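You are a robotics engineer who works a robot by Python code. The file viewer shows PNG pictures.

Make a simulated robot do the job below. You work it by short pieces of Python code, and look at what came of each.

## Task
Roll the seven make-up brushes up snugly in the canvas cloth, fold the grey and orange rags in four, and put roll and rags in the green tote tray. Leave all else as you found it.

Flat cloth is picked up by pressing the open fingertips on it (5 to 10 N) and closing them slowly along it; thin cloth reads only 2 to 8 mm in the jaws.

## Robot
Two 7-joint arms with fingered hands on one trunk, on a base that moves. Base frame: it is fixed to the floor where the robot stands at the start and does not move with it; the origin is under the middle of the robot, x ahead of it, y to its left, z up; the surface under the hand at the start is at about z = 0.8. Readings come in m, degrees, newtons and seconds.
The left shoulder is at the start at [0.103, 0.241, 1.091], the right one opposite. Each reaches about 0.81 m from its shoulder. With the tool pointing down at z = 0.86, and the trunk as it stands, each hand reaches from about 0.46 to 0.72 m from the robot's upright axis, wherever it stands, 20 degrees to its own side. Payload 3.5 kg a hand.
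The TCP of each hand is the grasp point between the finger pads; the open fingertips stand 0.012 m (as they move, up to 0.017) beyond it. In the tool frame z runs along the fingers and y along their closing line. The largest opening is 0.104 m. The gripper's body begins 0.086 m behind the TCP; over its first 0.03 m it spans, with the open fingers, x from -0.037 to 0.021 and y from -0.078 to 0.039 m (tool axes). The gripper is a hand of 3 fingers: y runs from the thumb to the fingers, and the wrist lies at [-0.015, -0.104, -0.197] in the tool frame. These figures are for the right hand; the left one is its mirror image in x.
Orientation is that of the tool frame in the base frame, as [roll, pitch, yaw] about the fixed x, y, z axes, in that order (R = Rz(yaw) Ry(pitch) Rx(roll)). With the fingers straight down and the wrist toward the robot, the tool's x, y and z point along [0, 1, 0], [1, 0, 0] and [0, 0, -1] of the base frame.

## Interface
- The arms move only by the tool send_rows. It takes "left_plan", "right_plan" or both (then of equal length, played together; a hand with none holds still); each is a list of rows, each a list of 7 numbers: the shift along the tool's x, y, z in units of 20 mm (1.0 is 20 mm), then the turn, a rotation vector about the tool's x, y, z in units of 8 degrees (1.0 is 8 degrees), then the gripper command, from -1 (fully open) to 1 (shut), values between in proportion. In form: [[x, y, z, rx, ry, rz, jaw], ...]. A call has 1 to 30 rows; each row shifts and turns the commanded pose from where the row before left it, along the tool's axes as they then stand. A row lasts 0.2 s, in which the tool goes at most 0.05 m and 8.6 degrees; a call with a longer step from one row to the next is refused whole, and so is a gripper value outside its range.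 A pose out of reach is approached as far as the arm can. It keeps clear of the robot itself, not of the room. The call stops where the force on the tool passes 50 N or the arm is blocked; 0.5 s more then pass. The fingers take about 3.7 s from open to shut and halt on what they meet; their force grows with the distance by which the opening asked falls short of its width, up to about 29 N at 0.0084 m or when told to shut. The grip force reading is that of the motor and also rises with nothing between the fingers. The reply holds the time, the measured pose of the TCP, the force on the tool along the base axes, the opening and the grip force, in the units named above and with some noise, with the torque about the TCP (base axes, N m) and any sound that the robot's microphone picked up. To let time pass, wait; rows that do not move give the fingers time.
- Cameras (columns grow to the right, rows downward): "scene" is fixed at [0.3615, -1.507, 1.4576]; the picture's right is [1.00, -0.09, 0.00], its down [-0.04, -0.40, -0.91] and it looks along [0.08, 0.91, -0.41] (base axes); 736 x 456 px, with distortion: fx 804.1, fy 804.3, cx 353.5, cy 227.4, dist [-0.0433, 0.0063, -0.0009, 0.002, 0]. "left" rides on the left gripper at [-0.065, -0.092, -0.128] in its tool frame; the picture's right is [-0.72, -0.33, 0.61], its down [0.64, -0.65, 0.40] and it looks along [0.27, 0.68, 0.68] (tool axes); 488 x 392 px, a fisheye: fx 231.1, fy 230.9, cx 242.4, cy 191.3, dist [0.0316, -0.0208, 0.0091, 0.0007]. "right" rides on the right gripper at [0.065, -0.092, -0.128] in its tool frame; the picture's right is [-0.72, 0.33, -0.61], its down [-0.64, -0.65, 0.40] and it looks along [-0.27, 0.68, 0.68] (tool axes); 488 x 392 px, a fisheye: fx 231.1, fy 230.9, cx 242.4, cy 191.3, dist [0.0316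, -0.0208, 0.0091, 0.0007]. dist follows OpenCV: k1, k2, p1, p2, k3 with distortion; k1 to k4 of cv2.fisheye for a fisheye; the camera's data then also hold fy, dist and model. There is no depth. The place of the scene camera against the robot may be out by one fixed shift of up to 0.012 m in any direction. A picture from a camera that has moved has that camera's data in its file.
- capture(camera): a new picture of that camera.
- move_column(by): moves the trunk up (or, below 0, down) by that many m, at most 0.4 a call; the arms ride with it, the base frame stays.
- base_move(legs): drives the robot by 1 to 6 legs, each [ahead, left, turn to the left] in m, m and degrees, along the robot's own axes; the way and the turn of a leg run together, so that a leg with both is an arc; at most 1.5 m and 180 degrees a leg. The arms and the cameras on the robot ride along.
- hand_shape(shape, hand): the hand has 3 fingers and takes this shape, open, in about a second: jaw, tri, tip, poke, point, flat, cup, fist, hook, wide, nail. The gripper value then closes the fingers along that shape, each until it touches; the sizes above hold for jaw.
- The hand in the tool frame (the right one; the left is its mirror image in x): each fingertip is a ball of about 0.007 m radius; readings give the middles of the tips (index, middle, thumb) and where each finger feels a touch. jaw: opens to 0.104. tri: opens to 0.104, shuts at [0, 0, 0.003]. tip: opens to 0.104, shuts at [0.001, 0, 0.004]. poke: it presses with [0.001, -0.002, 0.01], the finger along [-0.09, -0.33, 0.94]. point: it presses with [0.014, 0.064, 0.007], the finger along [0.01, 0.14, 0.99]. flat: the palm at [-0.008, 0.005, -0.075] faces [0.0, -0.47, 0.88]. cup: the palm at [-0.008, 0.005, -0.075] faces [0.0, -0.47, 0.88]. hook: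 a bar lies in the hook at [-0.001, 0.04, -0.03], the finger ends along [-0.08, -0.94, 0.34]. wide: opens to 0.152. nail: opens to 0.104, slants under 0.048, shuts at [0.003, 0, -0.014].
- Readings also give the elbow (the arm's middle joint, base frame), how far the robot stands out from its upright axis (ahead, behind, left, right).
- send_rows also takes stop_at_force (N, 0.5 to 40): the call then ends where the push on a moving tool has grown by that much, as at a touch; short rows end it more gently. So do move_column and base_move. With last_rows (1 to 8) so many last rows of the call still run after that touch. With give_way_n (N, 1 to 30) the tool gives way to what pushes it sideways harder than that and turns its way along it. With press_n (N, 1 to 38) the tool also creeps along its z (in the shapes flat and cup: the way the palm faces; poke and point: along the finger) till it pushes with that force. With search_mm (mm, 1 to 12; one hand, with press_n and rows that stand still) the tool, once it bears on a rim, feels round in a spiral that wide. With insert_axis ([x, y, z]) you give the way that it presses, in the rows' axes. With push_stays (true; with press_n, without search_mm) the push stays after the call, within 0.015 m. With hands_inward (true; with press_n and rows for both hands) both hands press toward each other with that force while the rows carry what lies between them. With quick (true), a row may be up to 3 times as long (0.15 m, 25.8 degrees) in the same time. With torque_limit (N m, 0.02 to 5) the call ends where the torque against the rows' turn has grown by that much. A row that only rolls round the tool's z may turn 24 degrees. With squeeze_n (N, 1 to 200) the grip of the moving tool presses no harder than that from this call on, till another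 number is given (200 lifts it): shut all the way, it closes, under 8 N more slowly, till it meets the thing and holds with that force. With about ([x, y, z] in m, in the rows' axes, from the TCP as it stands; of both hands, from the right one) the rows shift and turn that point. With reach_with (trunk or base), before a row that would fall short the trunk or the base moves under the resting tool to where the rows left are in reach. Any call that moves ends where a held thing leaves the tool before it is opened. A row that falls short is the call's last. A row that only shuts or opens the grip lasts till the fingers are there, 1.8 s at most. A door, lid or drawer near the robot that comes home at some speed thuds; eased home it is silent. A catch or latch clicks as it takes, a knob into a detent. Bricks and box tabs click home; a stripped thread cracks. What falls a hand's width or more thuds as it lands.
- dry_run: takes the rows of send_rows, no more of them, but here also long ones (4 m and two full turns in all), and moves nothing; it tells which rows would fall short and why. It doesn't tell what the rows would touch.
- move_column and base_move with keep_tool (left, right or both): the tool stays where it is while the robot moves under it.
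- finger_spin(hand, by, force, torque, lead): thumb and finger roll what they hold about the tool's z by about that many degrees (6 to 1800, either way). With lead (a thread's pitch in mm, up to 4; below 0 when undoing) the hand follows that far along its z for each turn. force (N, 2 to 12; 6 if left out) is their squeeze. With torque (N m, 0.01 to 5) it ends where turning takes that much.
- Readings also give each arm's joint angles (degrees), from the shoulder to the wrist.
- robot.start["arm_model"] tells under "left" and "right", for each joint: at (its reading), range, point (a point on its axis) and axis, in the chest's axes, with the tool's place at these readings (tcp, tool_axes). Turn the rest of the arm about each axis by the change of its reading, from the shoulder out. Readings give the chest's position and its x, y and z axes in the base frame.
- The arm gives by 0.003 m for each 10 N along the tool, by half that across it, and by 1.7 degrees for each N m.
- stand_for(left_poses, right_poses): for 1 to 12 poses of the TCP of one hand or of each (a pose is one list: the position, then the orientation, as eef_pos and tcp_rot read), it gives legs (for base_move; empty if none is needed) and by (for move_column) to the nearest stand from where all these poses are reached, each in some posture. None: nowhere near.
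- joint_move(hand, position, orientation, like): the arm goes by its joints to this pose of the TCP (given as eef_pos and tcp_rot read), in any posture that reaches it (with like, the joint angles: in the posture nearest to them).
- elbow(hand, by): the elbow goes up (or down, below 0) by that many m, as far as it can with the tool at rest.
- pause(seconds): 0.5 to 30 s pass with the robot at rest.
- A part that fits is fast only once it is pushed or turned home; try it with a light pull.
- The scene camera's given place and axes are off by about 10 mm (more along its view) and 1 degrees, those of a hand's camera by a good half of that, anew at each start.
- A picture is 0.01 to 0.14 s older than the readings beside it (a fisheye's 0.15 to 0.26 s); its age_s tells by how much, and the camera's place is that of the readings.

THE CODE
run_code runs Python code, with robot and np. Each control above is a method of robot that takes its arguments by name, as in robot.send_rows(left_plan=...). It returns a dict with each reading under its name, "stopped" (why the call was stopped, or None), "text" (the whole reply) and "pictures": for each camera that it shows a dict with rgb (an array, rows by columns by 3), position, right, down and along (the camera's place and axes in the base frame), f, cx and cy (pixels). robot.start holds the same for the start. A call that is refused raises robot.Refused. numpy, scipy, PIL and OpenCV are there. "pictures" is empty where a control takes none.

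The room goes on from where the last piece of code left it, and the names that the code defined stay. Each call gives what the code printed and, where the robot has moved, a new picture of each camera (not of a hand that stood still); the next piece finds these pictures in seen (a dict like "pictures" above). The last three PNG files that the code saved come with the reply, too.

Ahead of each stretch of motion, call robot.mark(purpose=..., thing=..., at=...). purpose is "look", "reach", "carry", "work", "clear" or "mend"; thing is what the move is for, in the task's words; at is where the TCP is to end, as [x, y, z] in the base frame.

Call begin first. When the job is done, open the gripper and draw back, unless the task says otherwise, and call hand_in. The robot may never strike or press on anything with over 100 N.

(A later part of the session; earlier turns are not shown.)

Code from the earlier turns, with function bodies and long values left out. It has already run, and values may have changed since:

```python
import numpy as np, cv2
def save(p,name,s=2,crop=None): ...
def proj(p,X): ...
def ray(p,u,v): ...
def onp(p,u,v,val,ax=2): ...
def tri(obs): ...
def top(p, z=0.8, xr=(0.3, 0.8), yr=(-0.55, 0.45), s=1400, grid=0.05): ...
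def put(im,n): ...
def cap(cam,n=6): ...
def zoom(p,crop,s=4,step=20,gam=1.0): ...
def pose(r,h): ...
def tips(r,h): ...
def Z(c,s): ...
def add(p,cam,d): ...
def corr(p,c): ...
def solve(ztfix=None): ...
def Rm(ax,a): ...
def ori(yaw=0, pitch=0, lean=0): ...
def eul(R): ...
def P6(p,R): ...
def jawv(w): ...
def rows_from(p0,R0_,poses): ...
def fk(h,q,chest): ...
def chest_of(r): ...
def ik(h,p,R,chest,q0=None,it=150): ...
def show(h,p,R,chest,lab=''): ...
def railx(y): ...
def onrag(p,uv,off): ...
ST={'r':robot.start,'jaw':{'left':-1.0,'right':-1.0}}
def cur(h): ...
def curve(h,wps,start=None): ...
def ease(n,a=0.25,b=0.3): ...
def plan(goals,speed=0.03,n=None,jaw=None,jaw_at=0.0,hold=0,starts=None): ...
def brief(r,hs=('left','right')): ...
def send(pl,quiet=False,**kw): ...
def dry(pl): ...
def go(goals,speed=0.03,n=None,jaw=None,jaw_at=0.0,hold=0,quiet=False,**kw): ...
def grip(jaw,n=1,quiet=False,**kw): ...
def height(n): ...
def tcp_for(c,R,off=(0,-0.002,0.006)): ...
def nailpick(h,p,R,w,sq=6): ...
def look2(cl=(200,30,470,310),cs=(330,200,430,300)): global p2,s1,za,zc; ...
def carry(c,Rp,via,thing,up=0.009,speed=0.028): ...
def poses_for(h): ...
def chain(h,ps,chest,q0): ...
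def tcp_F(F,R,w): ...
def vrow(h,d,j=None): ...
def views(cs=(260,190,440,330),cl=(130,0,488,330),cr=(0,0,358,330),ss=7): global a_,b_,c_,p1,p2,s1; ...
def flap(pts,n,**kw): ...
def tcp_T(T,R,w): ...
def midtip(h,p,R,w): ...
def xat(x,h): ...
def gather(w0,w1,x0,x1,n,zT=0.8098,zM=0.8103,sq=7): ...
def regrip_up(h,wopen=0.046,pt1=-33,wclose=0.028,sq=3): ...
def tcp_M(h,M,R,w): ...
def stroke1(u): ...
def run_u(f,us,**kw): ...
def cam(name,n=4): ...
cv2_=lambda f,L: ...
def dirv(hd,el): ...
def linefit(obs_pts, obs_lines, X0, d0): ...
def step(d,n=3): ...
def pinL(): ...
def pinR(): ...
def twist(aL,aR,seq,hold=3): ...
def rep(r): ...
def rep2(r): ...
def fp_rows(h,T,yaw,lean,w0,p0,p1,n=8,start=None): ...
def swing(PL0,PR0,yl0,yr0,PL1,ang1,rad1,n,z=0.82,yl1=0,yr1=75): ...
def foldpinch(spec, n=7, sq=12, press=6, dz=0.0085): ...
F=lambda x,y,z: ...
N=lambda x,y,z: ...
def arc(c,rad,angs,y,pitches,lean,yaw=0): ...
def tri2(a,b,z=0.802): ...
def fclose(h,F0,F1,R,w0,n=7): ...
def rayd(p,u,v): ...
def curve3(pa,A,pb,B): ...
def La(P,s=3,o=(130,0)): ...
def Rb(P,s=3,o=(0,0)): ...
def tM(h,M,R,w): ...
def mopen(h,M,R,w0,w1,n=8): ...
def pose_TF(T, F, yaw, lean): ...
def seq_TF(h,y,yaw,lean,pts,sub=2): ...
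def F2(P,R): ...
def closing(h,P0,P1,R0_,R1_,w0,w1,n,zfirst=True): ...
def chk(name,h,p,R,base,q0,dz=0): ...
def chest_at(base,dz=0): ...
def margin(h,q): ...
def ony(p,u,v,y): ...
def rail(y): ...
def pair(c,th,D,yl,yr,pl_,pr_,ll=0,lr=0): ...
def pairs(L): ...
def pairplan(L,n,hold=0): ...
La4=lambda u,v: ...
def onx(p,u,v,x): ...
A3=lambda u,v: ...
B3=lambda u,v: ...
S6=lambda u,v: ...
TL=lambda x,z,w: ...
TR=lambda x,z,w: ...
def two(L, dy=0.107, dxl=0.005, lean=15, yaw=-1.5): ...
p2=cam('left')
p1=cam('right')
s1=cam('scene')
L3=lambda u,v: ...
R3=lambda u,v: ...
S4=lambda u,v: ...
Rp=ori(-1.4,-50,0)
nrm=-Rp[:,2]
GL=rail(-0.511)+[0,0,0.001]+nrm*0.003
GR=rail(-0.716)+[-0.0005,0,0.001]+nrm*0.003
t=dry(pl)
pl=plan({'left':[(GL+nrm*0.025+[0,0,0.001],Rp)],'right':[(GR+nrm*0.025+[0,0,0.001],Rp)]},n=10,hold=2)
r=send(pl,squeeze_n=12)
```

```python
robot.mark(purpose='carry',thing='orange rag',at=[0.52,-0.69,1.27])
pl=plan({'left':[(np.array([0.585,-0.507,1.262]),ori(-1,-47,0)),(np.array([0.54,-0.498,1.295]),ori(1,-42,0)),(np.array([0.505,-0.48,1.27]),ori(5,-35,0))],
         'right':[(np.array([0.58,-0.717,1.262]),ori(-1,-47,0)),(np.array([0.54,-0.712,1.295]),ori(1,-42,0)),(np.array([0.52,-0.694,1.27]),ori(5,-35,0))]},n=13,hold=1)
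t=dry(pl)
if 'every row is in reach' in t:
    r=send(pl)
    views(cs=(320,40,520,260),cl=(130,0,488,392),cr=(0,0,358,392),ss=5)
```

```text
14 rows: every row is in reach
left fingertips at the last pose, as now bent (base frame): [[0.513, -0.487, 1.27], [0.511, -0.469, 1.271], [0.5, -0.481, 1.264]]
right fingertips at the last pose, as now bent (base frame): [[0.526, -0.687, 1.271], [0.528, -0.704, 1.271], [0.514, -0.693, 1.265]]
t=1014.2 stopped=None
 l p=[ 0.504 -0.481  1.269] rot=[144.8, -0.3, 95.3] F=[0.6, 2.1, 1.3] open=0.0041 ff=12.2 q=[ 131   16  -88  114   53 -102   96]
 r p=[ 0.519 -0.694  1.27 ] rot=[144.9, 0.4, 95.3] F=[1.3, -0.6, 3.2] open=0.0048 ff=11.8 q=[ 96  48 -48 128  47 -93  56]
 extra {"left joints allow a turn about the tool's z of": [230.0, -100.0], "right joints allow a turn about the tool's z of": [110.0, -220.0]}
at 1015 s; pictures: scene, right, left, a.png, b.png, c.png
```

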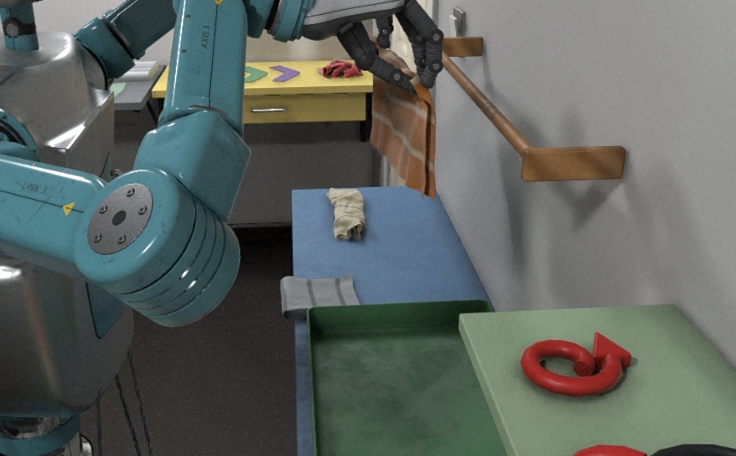

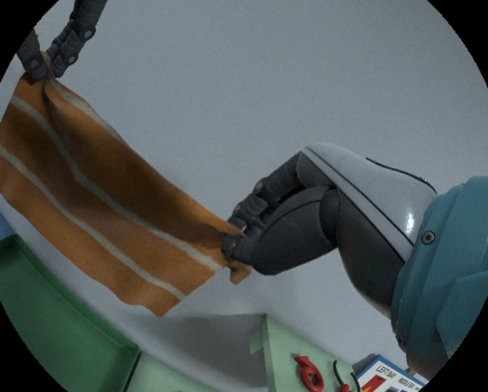

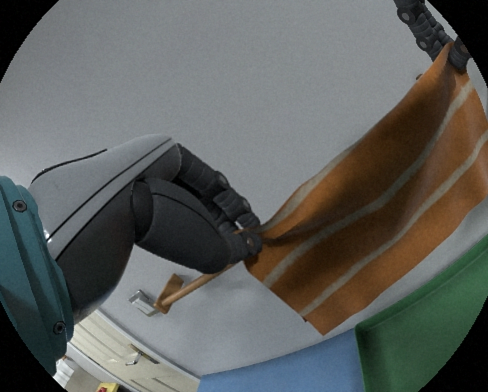

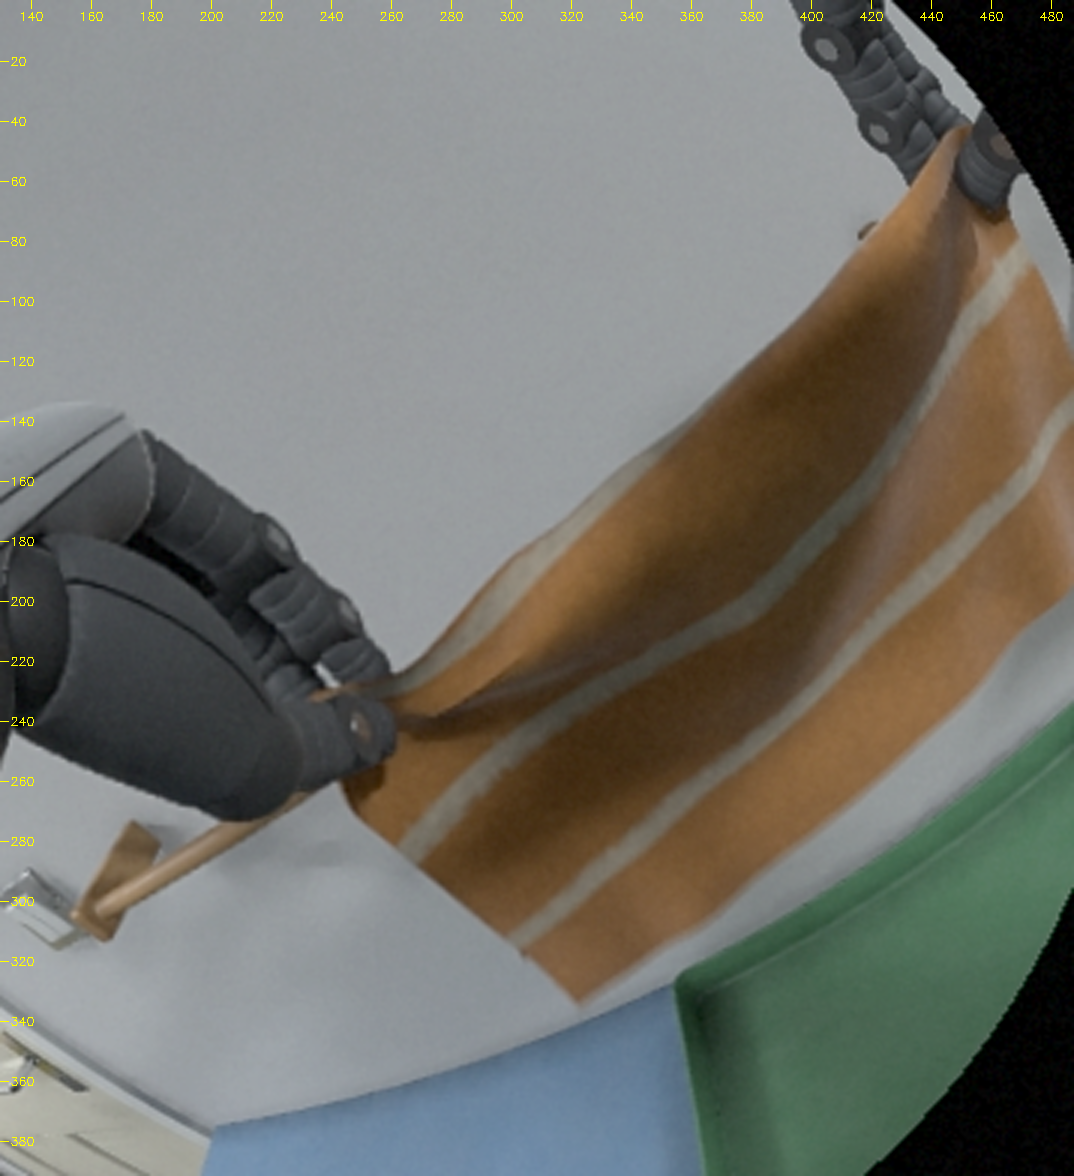

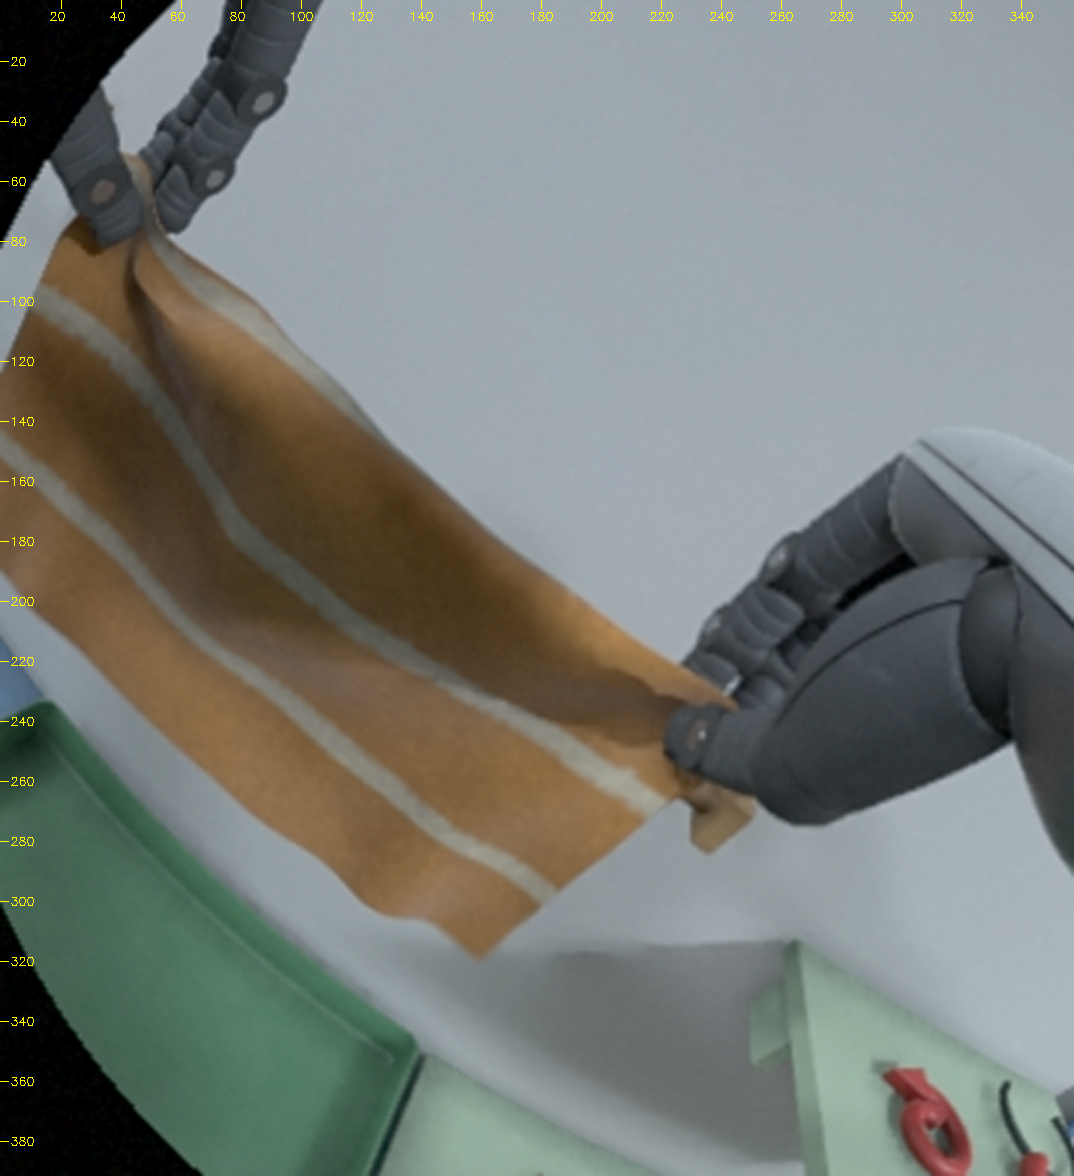

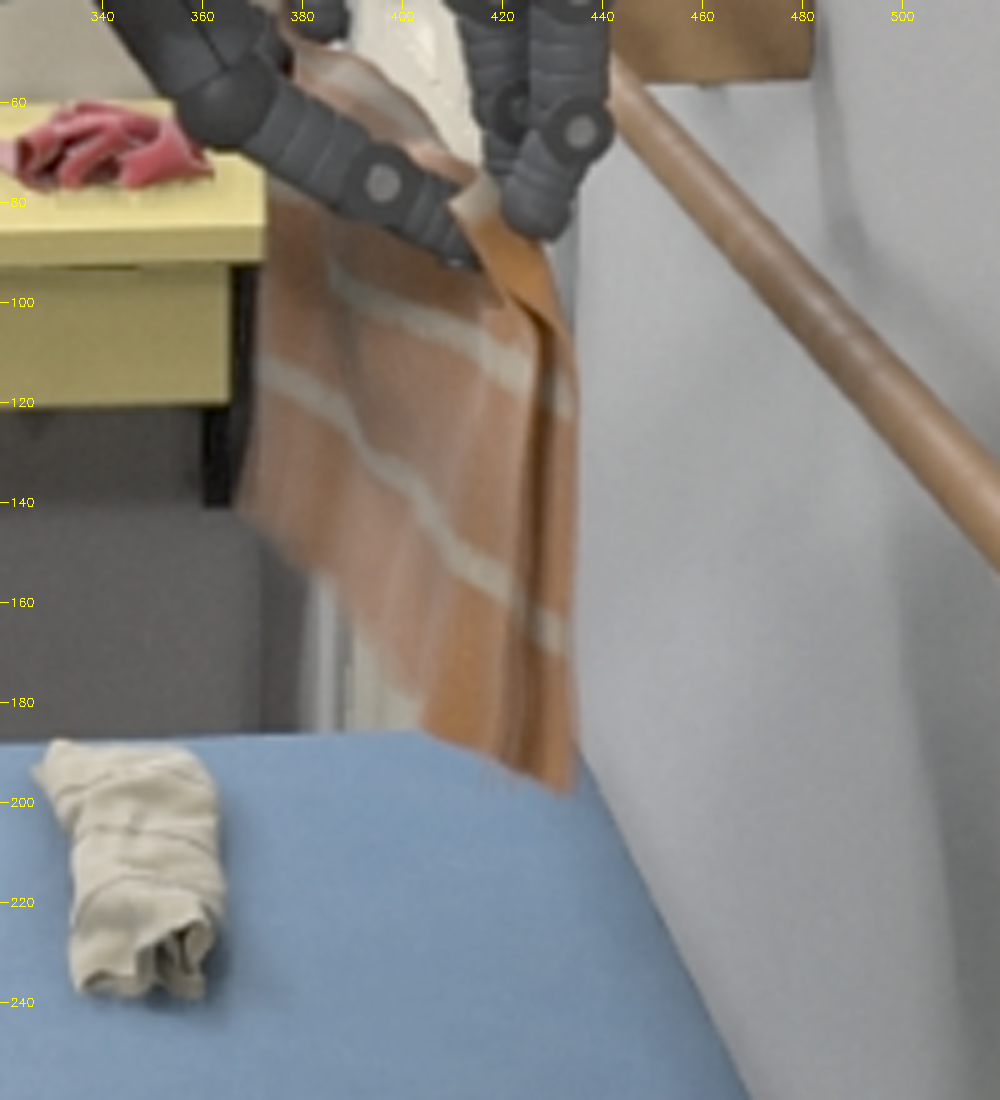

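```python
robot.mark(purpose='carry',thing='orange rag',at=[0.61,-0.065,0.955])
r=robot.base_move(legs=[[0.001,0.385,0.4]]);ST['r']={**ST['r'],**r};brief(ST['r']);print(r['robot x, y, heading'])
D=0.216;cx=0.503
pl_,pr_=cur('left')[0],cur('right')[0];pc=(pl_+pr_)/2;dv=pr_-pl_;th0=np.degrees(np.arctan2(dv[0],-dv[1]));print(pc,th0,np.linalg.norm(dv))
L1=[(pc,th0,np.linalg.norm(dv),5.5,5.5,-35,-35),((0.503,-0.185,1.21),20,D,10,14,-24,-30),((0.503,-0.15,1.12),45,D,20,30,-12,-26),((0.503,-0.10,1.02),70,D,32,48,-3,-24),((cx,-0.064,0.955),88.5,D,42,60,0,-22)]
plA=pairplan(L1,18,hold=1)
t=dry(plA)
if 'every row is in reach' in t:
    r=send(plA)
    views(cs=(260,140,460,330),cl=(130,0,488,392),cr=(0,0,358,392),ss=5)
```

```text
t=1017.6 stopped=None
 l p=[ 0.508 -0.098  1.27 ] rot=[144.9, -0.3, 95.4] F=[1.3, 1.9, 1.2] open=0.0041 ff=11.9 q=[ 131   16  -87  114   53 -102   96]
 r p=[ 0.523 -0.311  1.27 ] rot=[144.9, 0.4, 95.4] F=[0.5, -0.2, 2.5] open=0.0033 ff=11.9 q=[ 96  48 -48 128  47 -93  56]
 extra {"left joints allow a turn about the tool's z of": [230.0, -100.0], "right joints allow a turn about the tool's z of": [110.0, -220.0]}
[0.0052, -0.1178, -0.3]
[ 0.516 -0.204  1.27 ] 4.104714735840062 0.21374912865319473
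19 rows: every row is in reach
left fingertips at the last pose, as now bent (base frame): [[0.405, -0.062, 0.951], [0.393, -0.048, 0.952], [0.389, -0.066, 0.953]]
right fingertips at the last pose, as now bent (base frame): [[0.61, -0.058, 0.954], [0.623, -0.067, 0.955], [0.608, -0.072, 0.951]]
t=1021.8 stopped=None
 l p=[ 0.396 -0.06   0.955] rot=[179.8, -0.1, 132.2] F=[2.2, 0.3, -0.1] open=0.0037 ff=11.9 q=[ 115    6 -114  120   79  -96  156]
 r p=[ 0.61  -0.067  0.955] rot=[157.9, -0.1, 150.0] F=[-1.3, 0.5, 2.2] open=0.0033 ff=12.2 q=[ 72  17 -68  75  75 -38 -14]
 extra {"left joints allow a turn about the tool's z of": [110.0, -70.0], "right joints allow a turn about the tool's z of": [100.0, -50.0]}
at 1022 s; pictures: scene, right, left, a.png, b.png, c.png
```

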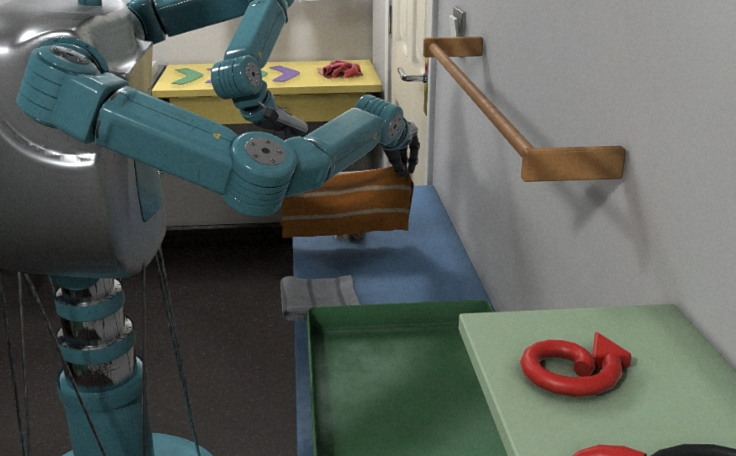

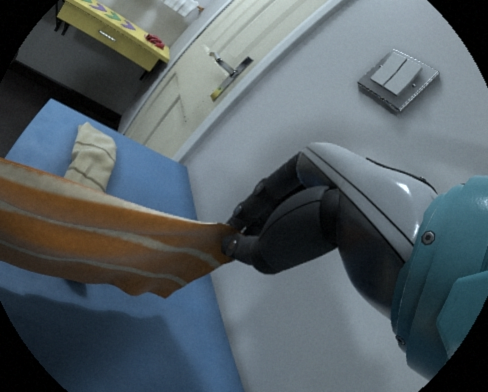

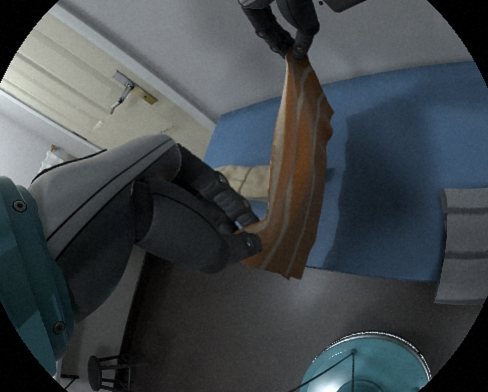

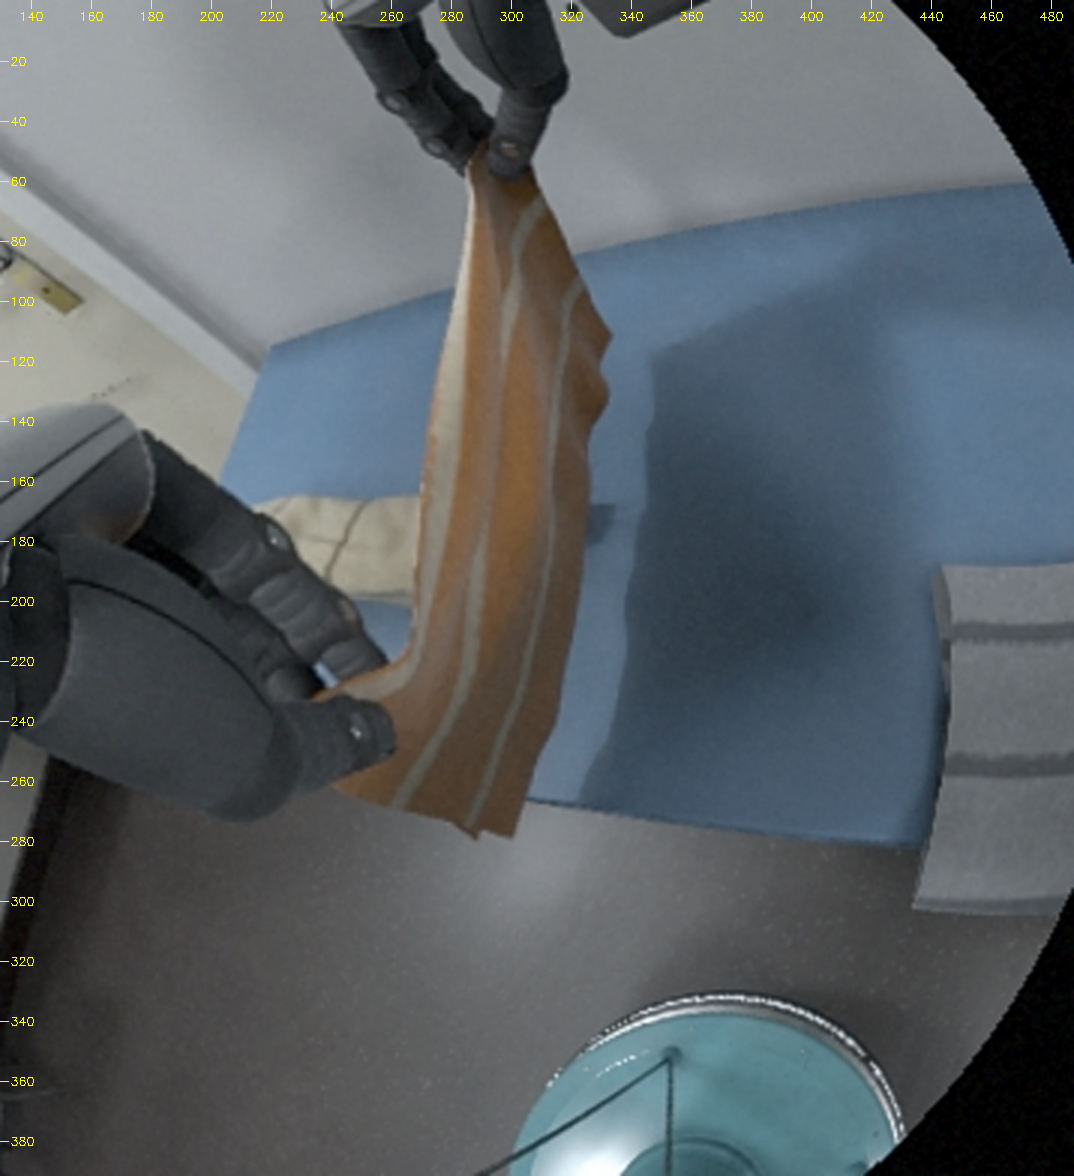

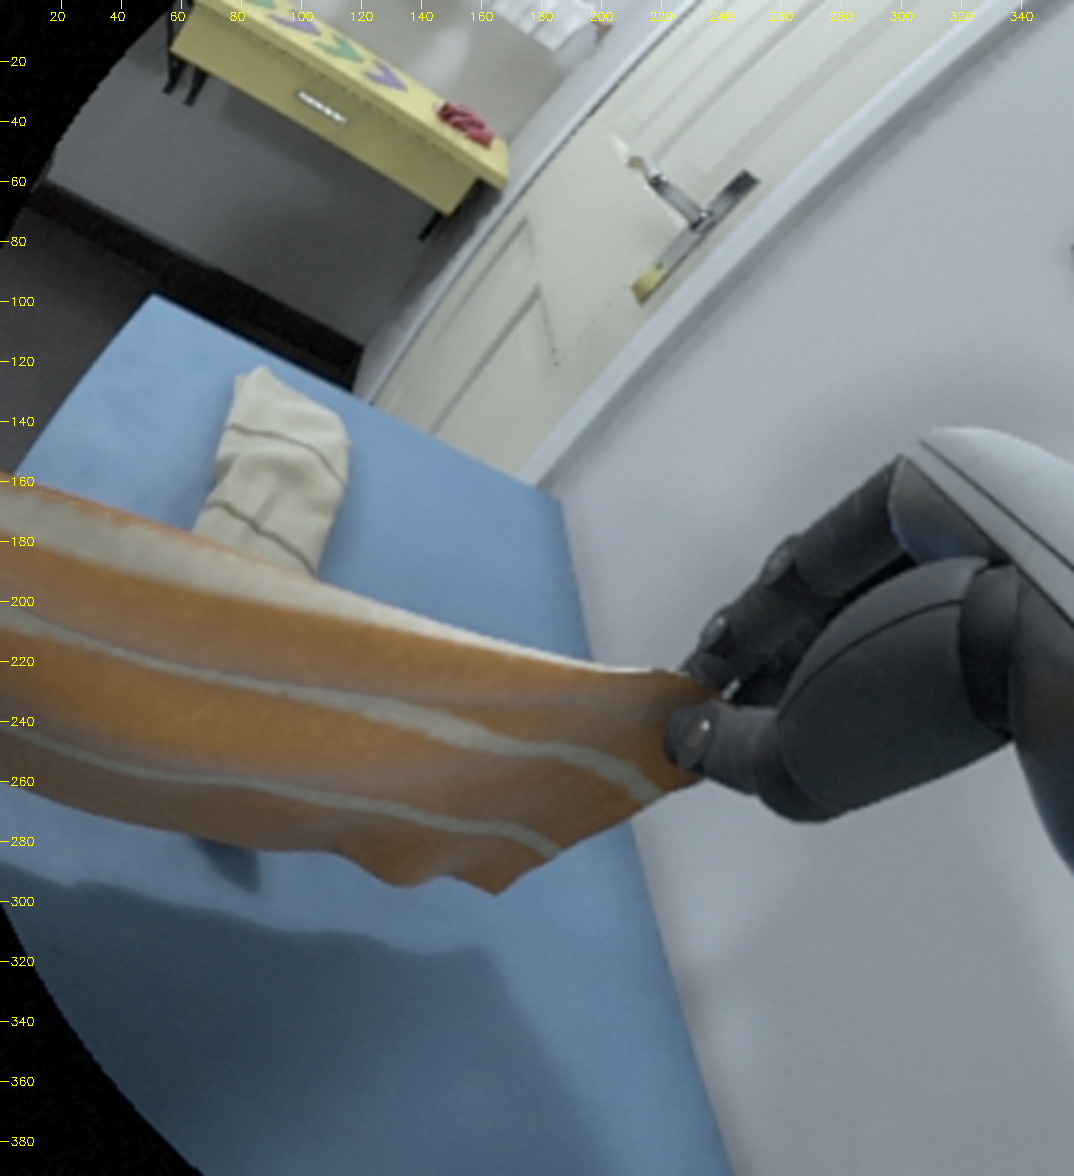

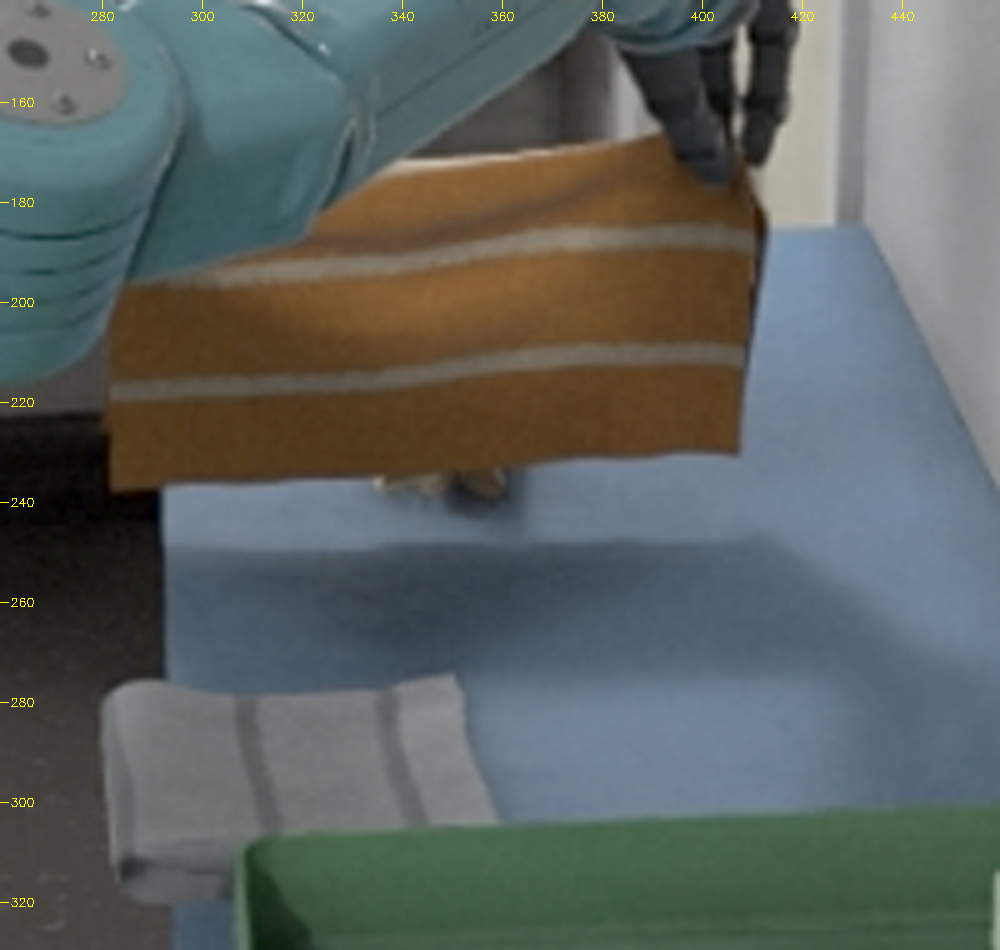

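```python
L2=[((0.503,-0.0635,0.955),88.3,0.2145,42,60,0,-22),((0.502,-0.074,0.932),88.5,0.213,42,60,0,-22),((0.501,-0.125,0.872),88.5,0.213,44,61,0,-20),((0.500,-0.181,0.820),88.5,0.213,46,62,0,-18)]
plB=pairplan(L2,14,hold=1)
t=dry(plB)
if 'every row is in reach' in t:
    robot.mark(purpose='work',thing='orange rag',at=[0.607,-0.184,0.82])
    r=send(plB)
    views(cs=(260,180,460,330),cl=(130,0,488,392),cr=(0,0,358,392),ss=6)
```

```text
15 rows: every row is in reach
left fingertips at the last pose, as now bent (base frame): [[0.402, -0.179, 0.816], [0.389, -0.167, 0.817], [0.387, -0.185, 0.818]]
right fingertips at the last pose, as now bent (base frame): [[0.606, -0.175, 0.819], [0.62, -0.184, 0.82], [0.603, -0.19, 0.817]]
t=1025.5 stopped=None
 l p=[ 0.393 -0.179  0.821] rot=[179.9, 0.0, 135.6] F=[1.5, 1.2, -0.1] open=0.0037 ff=11.8 q=[  74  -12 -104   84   48 -111  145]
 r p=[ 0.606 -0.184  0.821] rot=[162.0, 0.1, 152.0] F=[-1.1, 0.4, 1.8] open=0.0033 ff=12.2 q=[ 59  25 -64  64  96 -37 -51]
 extra {"left joints allow a turn about the tool's z of": [140.0, -40.0], "right joints allow a turn about the tool's z of": [10.0, -30.0]}
at 1026 s; pictures: scene, right, left, a.png, b.png, c.png
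```

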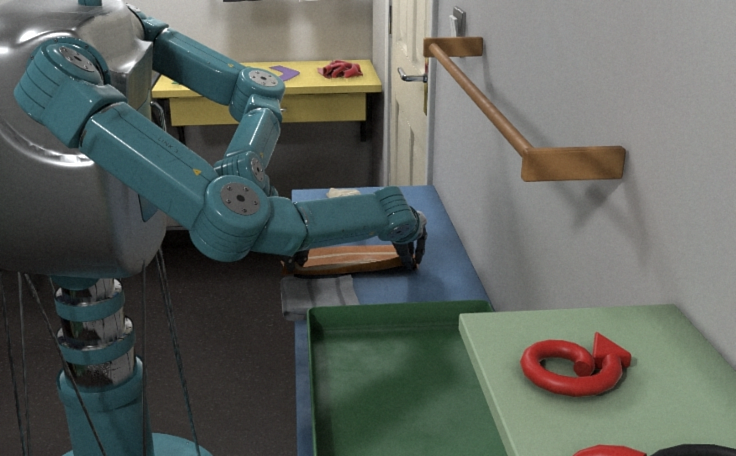

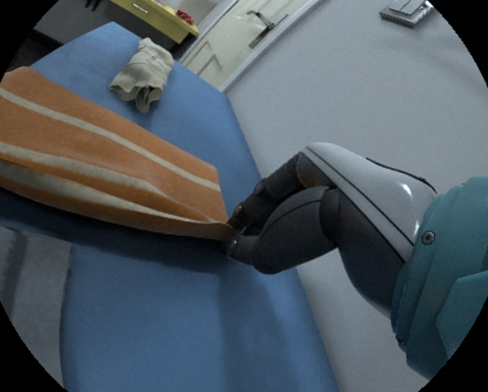

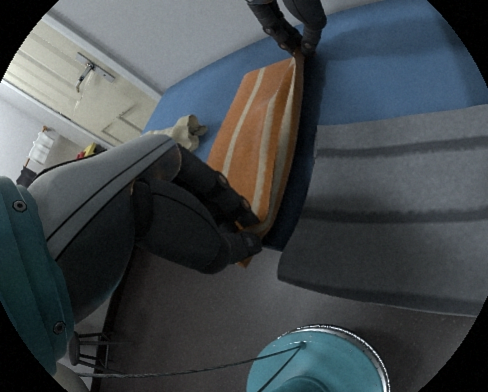

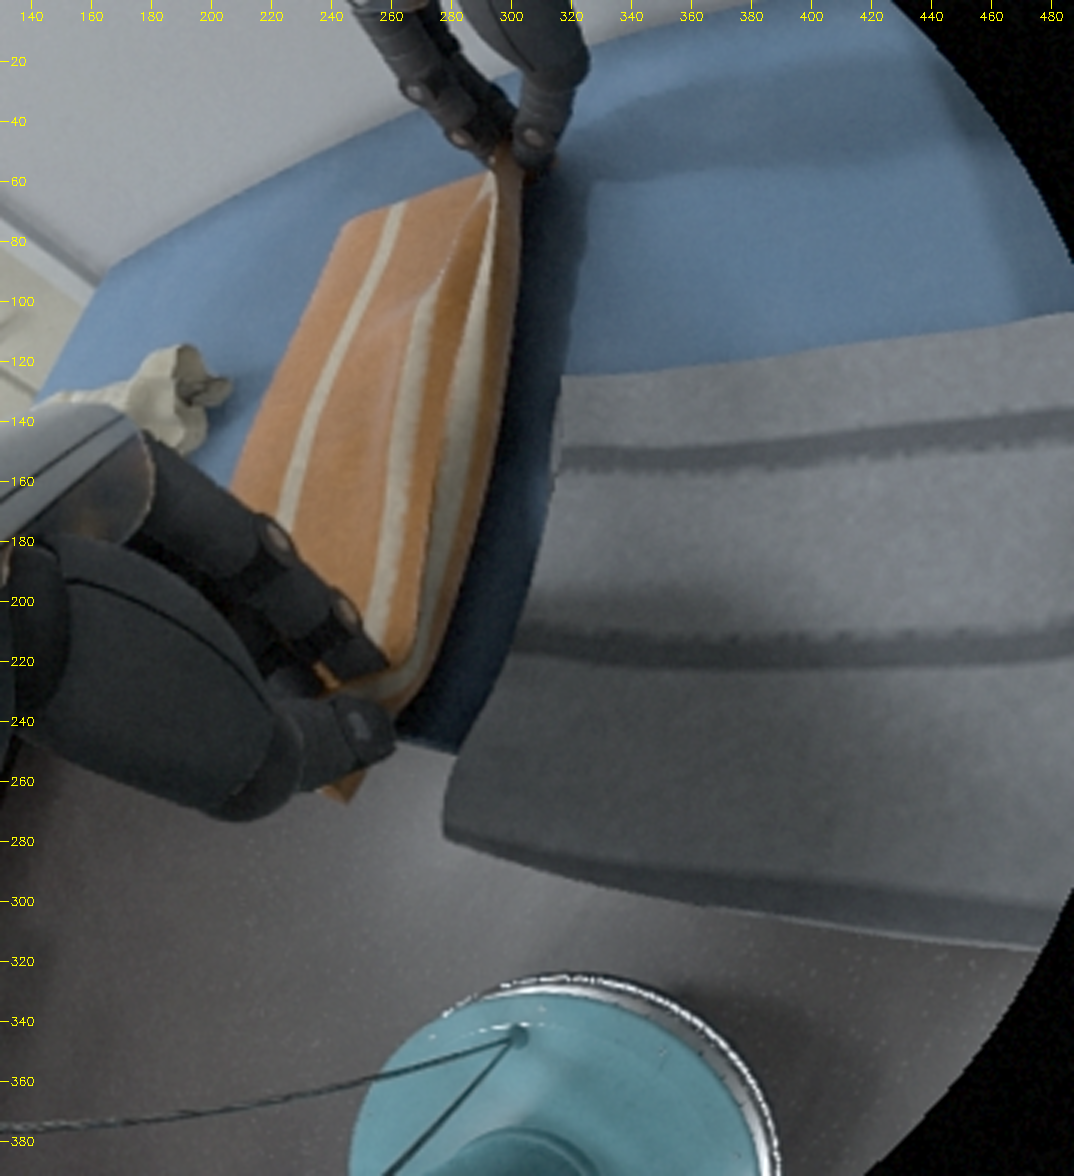

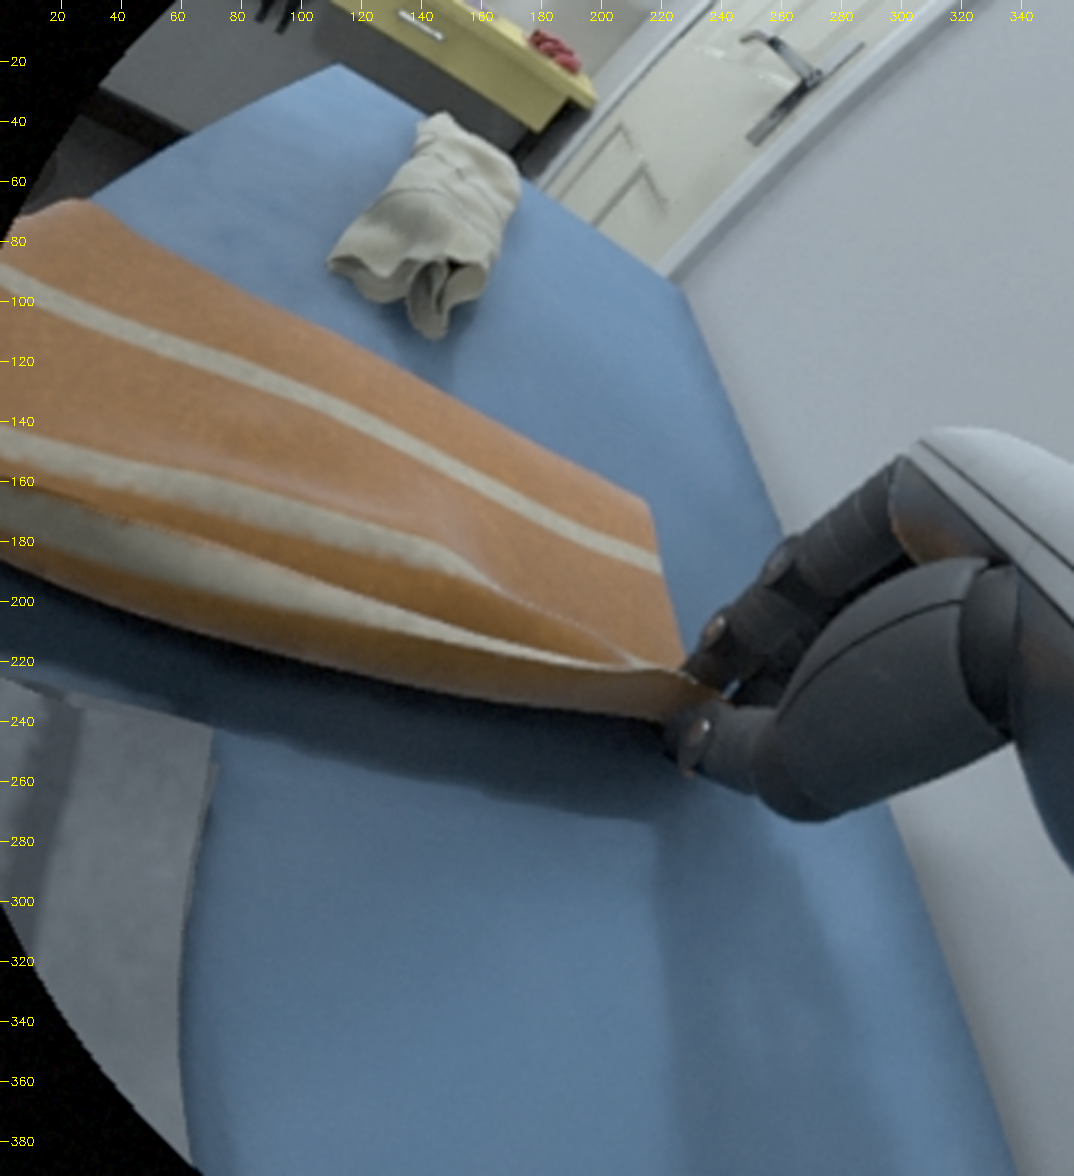

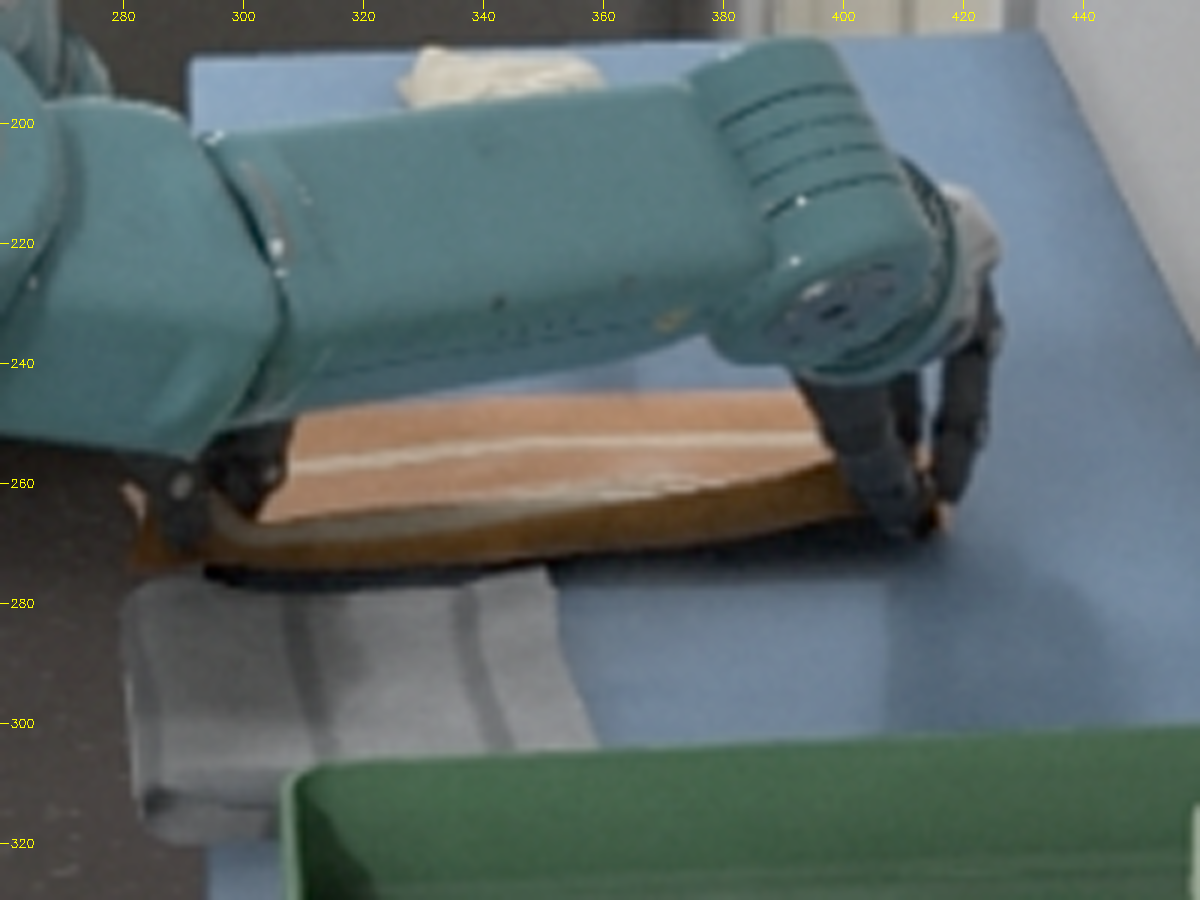

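```python
robot.mark(purpose='clear',thing='orange rag',at=[0.395,-0.18,0.87])
r=grip({'left':jawv(0.026),'right':jawv(0.026)},n=1,quiet=True)
RLe=ori(-1.5,-45,15);RRe=ori(-1.5,-45,-15)
pl=plan({'left':[(np.array([0.389,-0.184,0.868]),ori(42,0,0)),(np.array([0.42,-0.11,0.905]),ori(20,-12,6)),(np.array([0.455,-0.065,0.895]),ori(3,-32,13)),(np.array([0.468,-0.06,0.88]),RLe)],
         'right':[(np.array([0.599,-0.200,0.828]),ori(61,-18,0)),(np.array([0.592,-0.212,0.875]),ori(55,-19,-1)),(np.array([0.53,-0.215,0.905]),ori(25,-30,-8)),(np.array([0.485,-0.19,0.895]),ori(6,-40,-14)),(np.array([0.468,-0.172,0.88]),RRe)]},n=18,jaw={'left':jawv(0.04),'right':jawv(0.04)},jaw_at=0.2)
t=dry(pl)
if 'every row is in reach' in t:
    robot.mark(purpose='reach',thing='orange rag',at=[0.385,-0.187,0.81])
    r=send(pl,quiet=True)
    if not r['stopped']:
        r=robot.base_move(legs=[[-0.105,-0.016,0.2]]);ST['r']={**ST['r'],**r};brief(ST['r']);print(r['robot x, y, heading'])
    views(cs=(240,200,440,330),cl=(160,60,440,360),cr=(50,60,330,360),ss=6)
```

```text
18 rows: every row is in reach
left fingertips at the last pose, as now bent (base frame): [[0.484, -0.067, 0.892], [0.487, -0.05, 0.888], [0.455, -0.06, 0.862]]
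right fingertips at the last pose, as now bent (base frame): [[0.484, -0.166, 0.892], [0.487, -0.183, 0.889], [0.455, -0.172, 0.863]]
t=1032.2 stopped=None
 l p=[ 0.365 -0.072  0.879] rot=[134.2, 11.0, 78.3] F=[1.1, 3.6, 0.7] open=0.0407 ff=0.0 q=[  79   26 -131  120  -34  -94  131]
 r p=[ 0.366 -0.185  0.879] rot=[134.3, -10.7, 99.7] F=[0.6, 0.4, 3.5] open=0.0403 ff=0.1 q=[ -4  10 -35 119 -50 -33  61]
 extra {"left joints allow a turn about the tool's z of": [130.0, -120.0], "right joints allow a turn about the tool's z of": [10.0, -140.0]}
[-0.0934, -0.1324, -0.0]
at 1032 s; pictures: scene, right, left, a.png, b.png, c.png
```

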